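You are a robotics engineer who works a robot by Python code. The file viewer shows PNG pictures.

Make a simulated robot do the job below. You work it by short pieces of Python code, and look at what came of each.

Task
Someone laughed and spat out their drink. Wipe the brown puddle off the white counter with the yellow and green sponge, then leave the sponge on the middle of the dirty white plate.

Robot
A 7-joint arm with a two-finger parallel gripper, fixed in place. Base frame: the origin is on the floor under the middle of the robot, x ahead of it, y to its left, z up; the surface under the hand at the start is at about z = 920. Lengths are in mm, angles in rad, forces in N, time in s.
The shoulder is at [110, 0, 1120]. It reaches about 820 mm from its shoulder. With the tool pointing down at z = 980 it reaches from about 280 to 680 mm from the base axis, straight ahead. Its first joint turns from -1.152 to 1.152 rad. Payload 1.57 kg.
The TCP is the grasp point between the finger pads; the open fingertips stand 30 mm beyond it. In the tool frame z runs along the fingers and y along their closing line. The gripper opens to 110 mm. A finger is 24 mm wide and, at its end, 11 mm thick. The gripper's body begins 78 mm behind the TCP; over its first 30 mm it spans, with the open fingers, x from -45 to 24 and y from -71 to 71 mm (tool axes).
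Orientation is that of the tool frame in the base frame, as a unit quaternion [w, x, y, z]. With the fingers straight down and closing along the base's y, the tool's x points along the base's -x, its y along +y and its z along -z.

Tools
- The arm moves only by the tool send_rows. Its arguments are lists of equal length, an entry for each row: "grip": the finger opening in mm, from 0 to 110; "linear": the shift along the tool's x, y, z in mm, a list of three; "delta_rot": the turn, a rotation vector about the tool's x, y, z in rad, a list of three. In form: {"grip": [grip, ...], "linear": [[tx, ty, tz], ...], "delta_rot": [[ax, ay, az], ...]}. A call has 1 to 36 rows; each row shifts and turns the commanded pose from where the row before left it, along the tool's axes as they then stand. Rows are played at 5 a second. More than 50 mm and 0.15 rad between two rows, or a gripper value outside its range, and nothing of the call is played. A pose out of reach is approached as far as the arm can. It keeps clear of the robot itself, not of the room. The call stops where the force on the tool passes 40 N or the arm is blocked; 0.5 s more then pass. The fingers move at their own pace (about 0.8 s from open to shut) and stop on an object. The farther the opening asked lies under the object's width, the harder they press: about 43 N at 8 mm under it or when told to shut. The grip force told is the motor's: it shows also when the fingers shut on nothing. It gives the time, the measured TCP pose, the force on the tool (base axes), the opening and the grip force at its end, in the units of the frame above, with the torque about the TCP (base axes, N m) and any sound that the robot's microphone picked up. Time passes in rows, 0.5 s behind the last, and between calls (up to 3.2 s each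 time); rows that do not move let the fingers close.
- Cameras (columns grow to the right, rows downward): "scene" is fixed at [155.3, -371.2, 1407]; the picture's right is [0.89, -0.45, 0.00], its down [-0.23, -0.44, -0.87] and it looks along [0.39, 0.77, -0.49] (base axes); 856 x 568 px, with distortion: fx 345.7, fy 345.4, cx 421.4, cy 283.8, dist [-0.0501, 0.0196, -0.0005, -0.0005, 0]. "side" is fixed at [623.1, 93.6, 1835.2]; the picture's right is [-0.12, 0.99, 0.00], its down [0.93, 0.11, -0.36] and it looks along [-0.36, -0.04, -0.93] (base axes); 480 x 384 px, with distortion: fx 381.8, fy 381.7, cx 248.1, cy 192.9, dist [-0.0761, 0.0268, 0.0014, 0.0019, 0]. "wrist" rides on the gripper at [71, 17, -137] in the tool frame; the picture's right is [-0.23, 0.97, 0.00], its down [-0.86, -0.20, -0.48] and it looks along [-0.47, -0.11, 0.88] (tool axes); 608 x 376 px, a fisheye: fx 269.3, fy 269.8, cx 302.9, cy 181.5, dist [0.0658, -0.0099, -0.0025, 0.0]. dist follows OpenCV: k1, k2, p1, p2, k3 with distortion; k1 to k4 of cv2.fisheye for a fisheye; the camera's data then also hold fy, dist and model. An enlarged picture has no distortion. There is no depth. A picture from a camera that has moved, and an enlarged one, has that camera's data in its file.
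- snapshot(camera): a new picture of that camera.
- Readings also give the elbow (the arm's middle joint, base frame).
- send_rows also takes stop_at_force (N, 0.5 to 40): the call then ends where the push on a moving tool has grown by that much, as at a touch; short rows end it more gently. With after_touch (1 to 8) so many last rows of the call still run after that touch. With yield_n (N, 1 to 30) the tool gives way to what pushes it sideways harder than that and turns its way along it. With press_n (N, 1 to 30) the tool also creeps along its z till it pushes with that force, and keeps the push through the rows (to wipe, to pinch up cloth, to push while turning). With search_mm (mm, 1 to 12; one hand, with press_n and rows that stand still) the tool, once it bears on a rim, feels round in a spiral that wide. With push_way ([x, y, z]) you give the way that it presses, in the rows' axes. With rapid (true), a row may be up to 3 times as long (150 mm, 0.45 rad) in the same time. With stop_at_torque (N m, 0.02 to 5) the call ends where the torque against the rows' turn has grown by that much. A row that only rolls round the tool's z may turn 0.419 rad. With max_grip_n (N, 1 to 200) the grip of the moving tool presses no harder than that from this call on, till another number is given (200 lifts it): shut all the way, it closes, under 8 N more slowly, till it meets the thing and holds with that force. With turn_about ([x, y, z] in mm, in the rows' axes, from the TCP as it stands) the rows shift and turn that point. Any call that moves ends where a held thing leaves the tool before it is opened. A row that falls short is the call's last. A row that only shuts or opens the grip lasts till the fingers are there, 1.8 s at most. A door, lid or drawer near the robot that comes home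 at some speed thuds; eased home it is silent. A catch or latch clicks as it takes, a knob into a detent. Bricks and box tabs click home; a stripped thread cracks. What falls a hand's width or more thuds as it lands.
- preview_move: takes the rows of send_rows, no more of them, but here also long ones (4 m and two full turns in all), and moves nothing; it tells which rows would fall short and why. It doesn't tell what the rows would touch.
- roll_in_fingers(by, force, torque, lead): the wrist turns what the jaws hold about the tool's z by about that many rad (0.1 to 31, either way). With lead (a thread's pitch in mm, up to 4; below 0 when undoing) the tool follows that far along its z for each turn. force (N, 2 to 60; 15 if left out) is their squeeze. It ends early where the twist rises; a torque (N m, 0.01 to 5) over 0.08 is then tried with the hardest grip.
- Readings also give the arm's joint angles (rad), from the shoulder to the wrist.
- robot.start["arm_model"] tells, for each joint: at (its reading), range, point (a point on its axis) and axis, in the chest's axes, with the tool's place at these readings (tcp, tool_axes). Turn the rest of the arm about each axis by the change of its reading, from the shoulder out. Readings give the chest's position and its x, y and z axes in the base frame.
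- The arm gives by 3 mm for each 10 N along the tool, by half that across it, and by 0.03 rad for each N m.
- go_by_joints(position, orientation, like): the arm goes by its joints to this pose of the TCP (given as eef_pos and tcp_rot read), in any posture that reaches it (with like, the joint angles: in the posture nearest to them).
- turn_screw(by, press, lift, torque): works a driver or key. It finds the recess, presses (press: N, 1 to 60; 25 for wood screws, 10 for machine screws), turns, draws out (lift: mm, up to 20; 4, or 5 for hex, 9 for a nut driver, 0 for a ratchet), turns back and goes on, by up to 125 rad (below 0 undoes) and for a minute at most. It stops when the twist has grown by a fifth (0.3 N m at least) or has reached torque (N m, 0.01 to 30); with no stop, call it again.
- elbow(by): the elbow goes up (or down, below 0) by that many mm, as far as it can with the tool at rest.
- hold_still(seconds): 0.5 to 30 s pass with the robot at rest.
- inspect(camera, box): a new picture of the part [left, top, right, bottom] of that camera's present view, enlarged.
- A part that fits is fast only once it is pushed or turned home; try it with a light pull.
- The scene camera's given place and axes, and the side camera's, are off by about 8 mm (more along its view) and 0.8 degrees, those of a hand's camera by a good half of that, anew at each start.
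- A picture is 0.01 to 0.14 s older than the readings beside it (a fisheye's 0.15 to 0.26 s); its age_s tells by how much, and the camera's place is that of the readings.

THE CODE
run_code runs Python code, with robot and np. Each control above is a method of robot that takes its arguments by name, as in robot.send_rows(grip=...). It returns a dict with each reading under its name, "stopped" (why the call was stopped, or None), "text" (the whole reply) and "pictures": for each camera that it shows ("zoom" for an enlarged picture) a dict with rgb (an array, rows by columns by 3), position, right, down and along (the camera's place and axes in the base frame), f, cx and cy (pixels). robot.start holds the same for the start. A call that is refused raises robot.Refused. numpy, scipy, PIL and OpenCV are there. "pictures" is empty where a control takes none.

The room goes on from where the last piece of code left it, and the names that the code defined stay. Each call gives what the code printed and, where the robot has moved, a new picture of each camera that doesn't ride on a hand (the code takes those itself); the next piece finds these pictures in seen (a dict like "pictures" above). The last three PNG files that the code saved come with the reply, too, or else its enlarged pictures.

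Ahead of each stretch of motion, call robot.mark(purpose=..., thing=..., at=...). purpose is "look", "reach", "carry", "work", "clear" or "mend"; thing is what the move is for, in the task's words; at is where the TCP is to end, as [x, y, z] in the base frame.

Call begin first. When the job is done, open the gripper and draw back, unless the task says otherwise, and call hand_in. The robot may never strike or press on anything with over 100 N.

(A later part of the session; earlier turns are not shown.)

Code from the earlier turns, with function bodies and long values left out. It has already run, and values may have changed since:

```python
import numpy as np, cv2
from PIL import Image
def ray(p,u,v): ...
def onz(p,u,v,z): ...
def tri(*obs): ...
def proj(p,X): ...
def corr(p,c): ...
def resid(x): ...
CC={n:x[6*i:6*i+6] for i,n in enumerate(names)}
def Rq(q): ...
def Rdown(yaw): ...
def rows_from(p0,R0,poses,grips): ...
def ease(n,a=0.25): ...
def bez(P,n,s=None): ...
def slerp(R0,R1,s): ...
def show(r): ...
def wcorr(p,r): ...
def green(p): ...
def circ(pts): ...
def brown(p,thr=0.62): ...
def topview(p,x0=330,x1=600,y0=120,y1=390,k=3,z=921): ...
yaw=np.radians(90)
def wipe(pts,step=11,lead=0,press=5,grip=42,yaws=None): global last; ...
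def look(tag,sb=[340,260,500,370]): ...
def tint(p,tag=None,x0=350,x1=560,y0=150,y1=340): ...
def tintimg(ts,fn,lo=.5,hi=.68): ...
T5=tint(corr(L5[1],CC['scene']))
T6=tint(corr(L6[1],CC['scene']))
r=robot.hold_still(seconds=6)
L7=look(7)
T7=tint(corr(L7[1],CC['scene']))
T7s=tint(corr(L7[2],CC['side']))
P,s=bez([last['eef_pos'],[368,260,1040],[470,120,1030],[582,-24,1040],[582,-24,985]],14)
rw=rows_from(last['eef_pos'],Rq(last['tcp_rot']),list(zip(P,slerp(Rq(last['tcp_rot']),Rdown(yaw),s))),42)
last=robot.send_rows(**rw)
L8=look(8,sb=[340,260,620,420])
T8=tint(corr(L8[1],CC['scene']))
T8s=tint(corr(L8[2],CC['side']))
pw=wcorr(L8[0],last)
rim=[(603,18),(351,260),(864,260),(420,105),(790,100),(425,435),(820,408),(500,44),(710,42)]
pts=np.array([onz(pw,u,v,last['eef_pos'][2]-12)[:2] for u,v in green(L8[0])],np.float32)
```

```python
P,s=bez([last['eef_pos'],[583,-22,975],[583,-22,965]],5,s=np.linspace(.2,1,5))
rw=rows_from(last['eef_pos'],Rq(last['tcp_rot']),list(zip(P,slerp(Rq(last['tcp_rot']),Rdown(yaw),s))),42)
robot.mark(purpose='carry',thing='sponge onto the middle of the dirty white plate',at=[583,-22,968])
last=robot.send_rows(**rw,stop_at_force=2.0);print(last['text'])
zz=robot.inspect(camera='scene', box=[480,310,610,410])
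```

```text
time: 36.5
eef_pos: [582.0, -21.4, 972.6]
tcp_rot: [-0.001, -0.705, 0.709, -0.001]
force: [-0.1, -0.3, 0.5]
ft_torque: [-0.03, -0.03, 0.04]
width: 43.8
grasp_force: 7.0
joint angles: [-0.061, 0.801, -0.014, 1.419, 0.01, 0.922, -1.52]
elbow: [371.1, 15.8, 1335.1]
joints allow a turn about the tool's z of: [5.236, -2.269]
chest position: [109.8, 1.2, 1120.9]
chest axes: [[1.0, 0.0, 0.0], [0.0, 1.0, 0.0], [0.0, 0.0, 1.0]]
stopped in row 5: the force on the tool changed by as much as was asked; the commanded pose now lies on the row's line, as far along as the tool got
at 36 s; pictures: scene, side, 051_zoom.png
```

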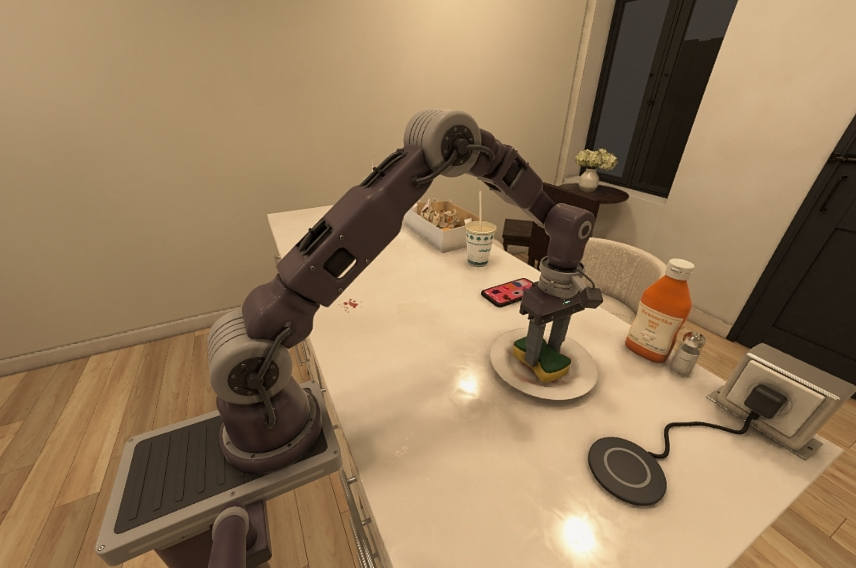

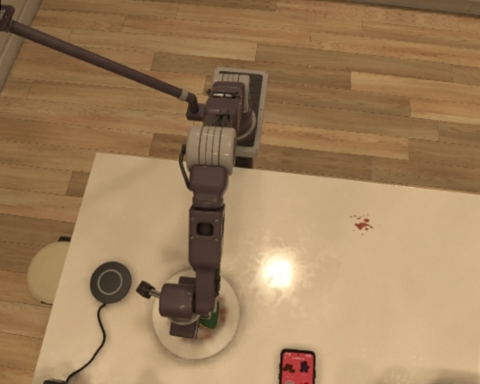

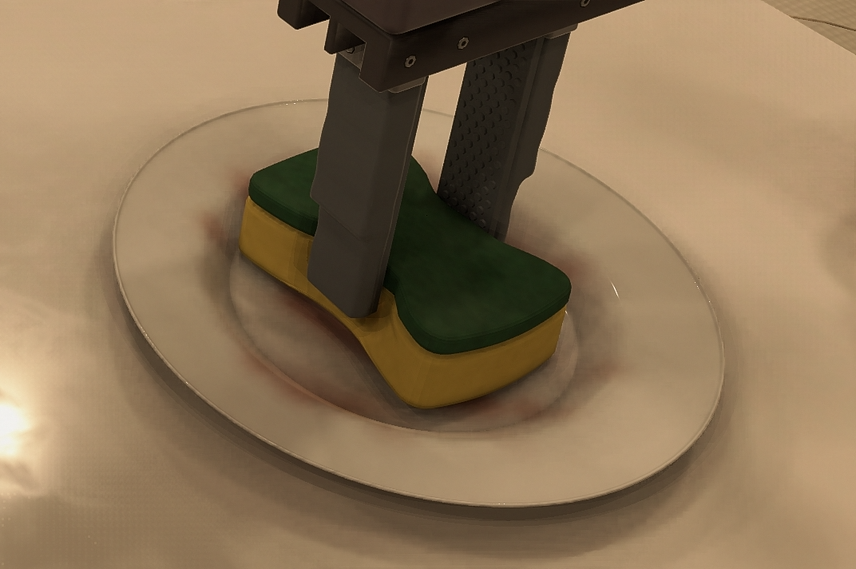

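```python
p0=np.array(last['eef_pos']);R0=Rq(last['tcp_rot'])
P,s=bez([p0,p0+[0,0,90],[560,-22,1100],[510,-22,1120]],8)
poses=[(p0,R0)]*4+[(p,R0) for p in P]
rw=rows_from(p0,R0,poses,[56,72,88,88]+[88,88,92,100,110,110,110,110])
robot.mark(purpose='clear',thing='sponge on the plate',at=[510,-22,1120])
last=robot.send_rows(**rw);show(last)
L9=look(9,sb=[330,260,620,430])
zz=robot.inspect(camera='side', box=[130,255,265,370])['pictures']['zoom'];Image.fromarray(zz['rgb']).save('p9.png')
T9=tint(corr(L9[1],CC['scene']));T9s=tint(corr(L9[2],CC['side']))
tintimg([T8,T9,T9s],'tint.png')
Image.fromarray(L9[1]['rgb']).save('s9b.png')
```

```text
stopped None
time 39.7
eef_pos [510.0, -23.0, 1116.4]
tcp_rot [0.001, -0.705, 0.709, -0.003]
force [-0.7, 0.2, 0.6]
ft_torque [-0.04, 0.02, -0.01]
width 110.1
grasp_force 0.1
joint angles [-0.065, 0.414, -0.002, 1.529, -0.003, 1.194, -1.503]
at 40 s; pictures: scene, side, p9.png, tint.png, s9b.png
```

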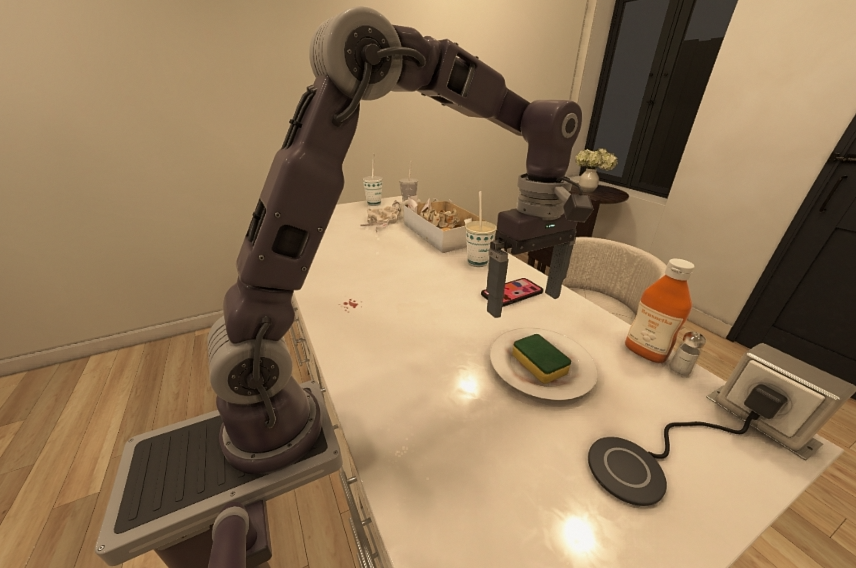

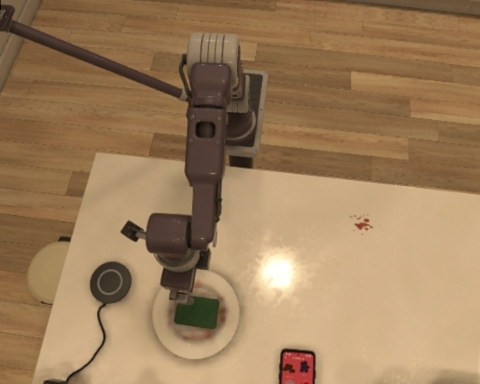

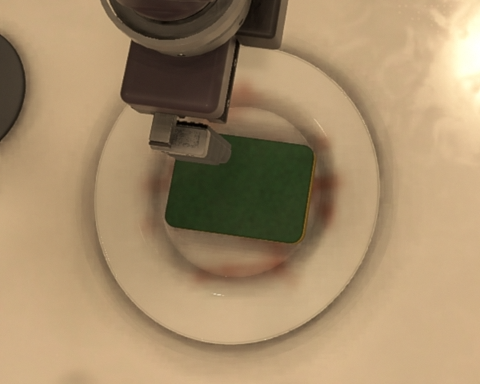

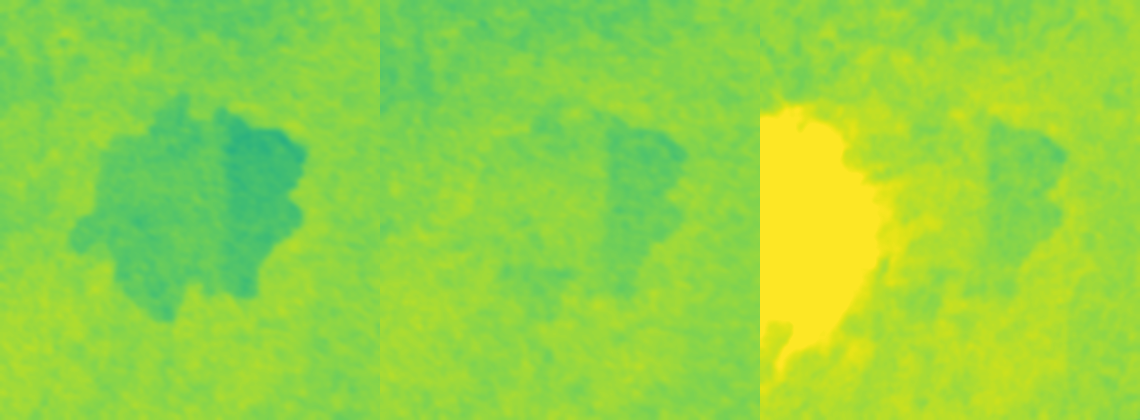

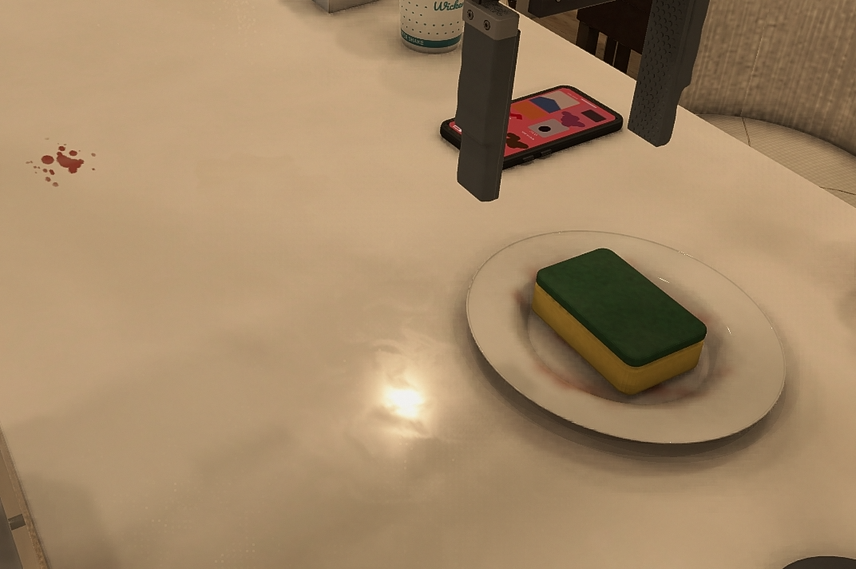

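```python
r=robot.hold_still(seconds=4)
L10=look(10,sb=[330,260,620,430])
T10=tint(corr(L10[1],CC['scene']));T10s=tint(corr(L10[2],CC['side']))
tintimg([T9,T10,T10s],'tint.png')
```

```text
at 44 s; pictures: scene, side, s10.png, t10.png, tint.png
```

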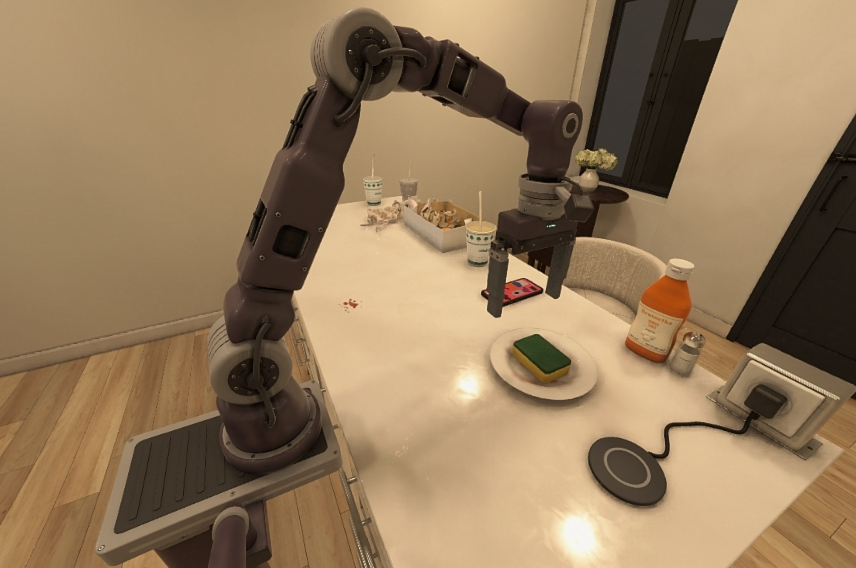

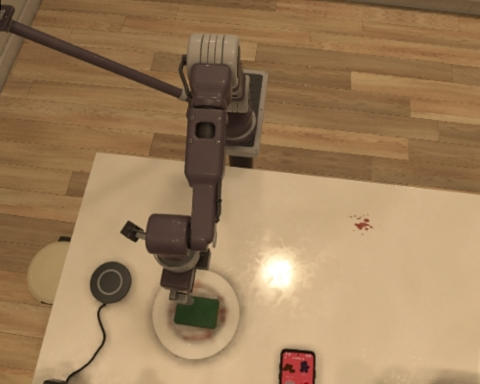

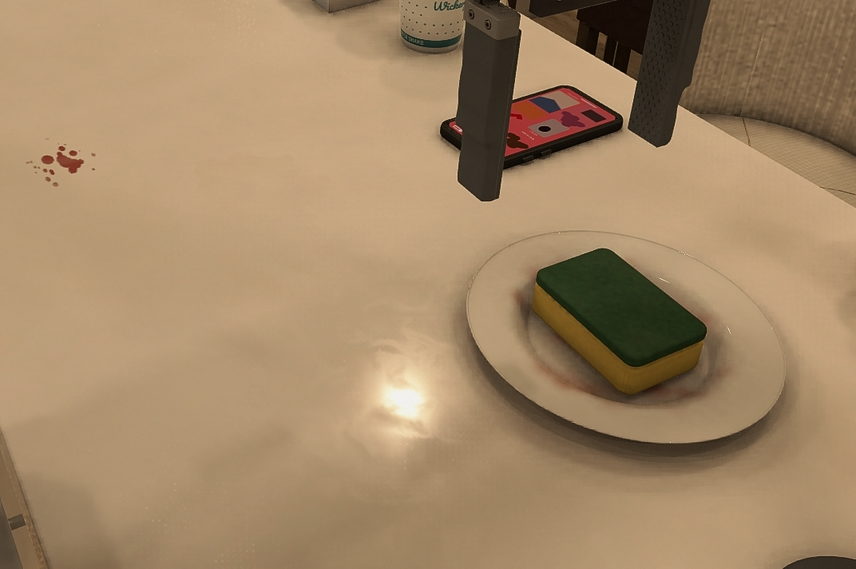

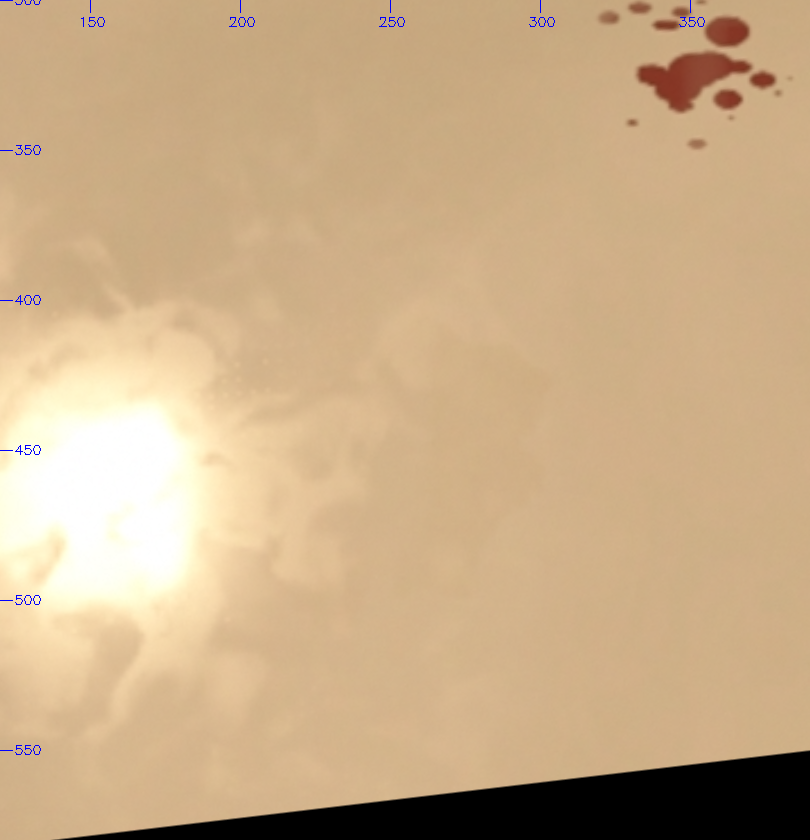

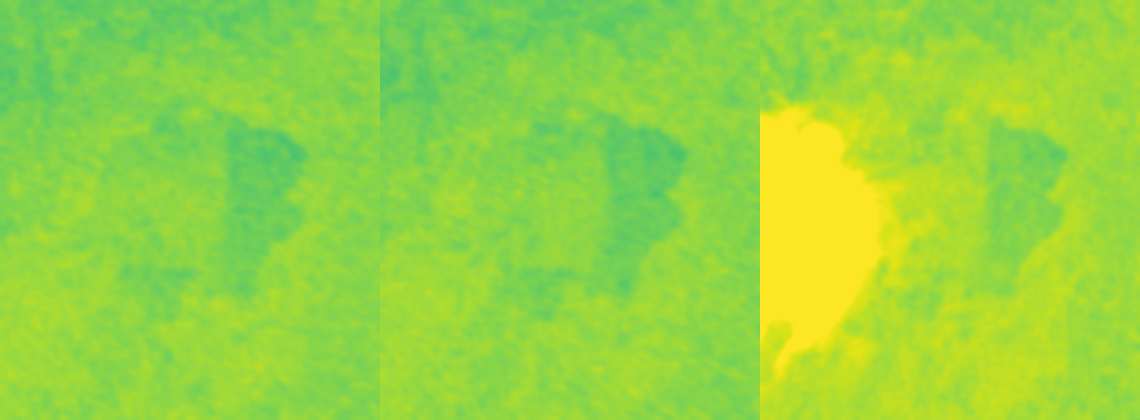

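```python
def lev(T):
    f=lambda x0,x1,y0,y1: T[(x0-350)*2:(x1-350)*2,(y0-150)*2:(y1-150)*2].mean()
    return round(f(425,465,308,325)-f(425,465,270,290),4), round(f(425,465,308,325)-f(425,465,235,258),4)
print([lev(T) for T in (T5,T6,T7,T8,T9,T10)])
r=robot.hold_still(seconds=12)
L11=look(11,sb=[330,260,620,430])
T11=tint(corr(L11[1],CC['scene']));T11s=tint(corr(L11[2],CC['side']))
print(lev(T11),lev(T10s),lev(T11s))
tintimg([T10,T11,T11s],'tint.png')
```

```text
[(np.float32(0.0886), np.float32(0.0721)), (np.float32(0.0652), np.float32(0.0467)), (np.float32(0.0445), np.float32(0.029)), (np.float32(0.0225), np.float32(0.0128)), (np.float32(0.0106), np.float32(0.0005)), (np.float32(0.0091), np.float32(-0.0009))]
(np.float32(-0.0056), np.float32(-0.0068)) (np.float32(0.0077), np.float32(-0.0039)) (np.float32(-0.0076), np.float32(-0.0105))
at 56 s; pictures: scene, side, s11.png, t11.png, tint.png
```

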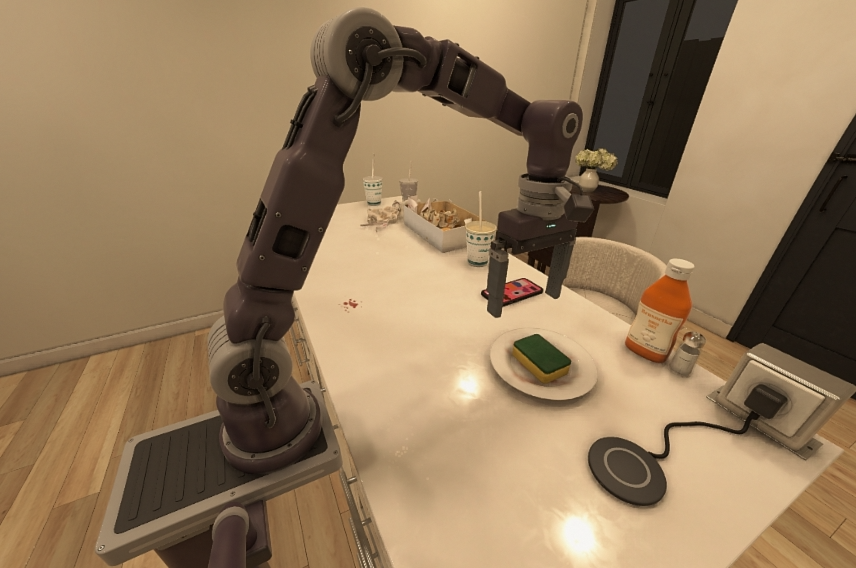

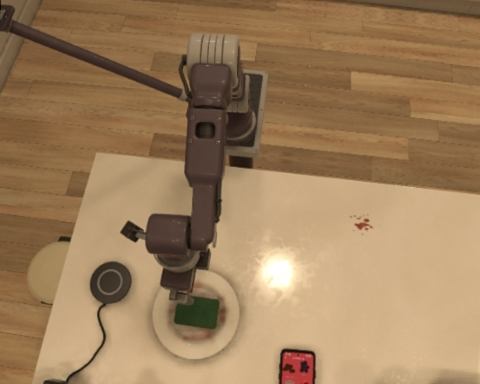

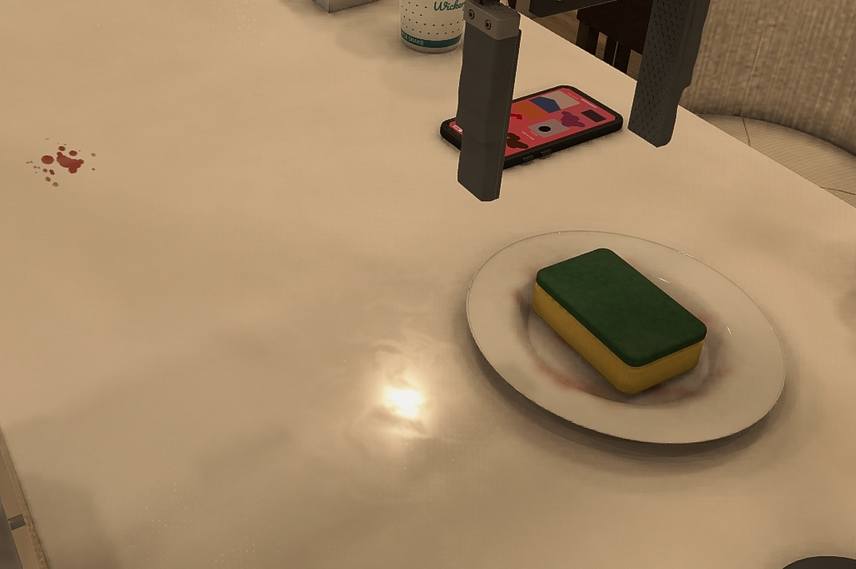

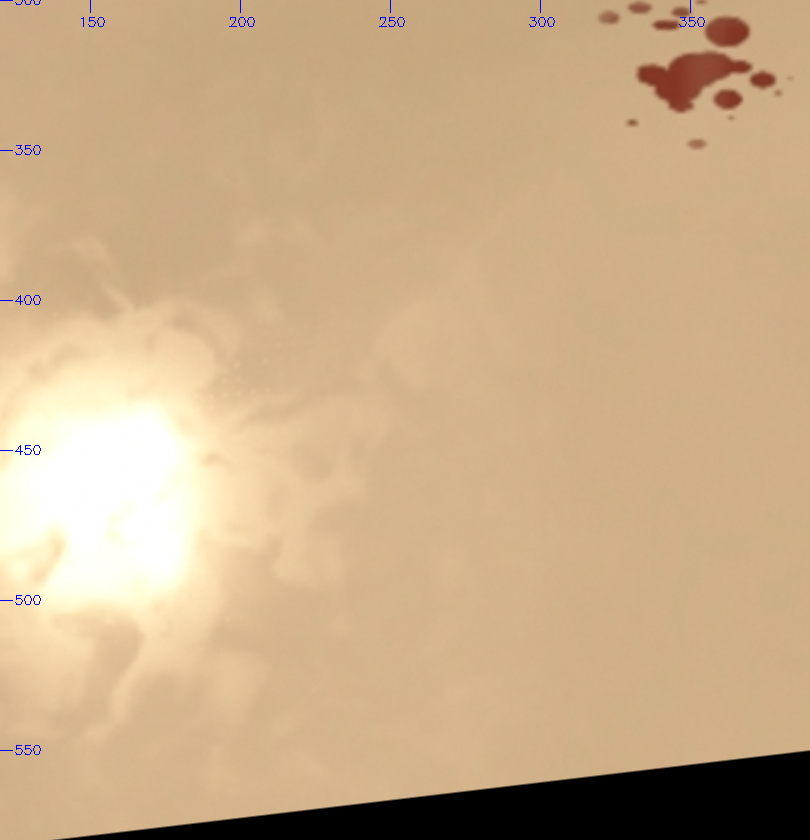

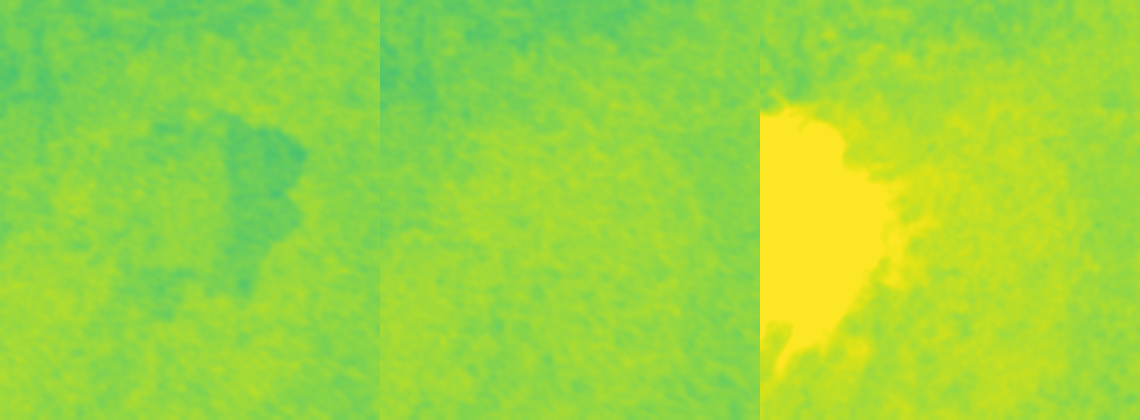

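Request:
hand_in()

```text
Handed in.
```

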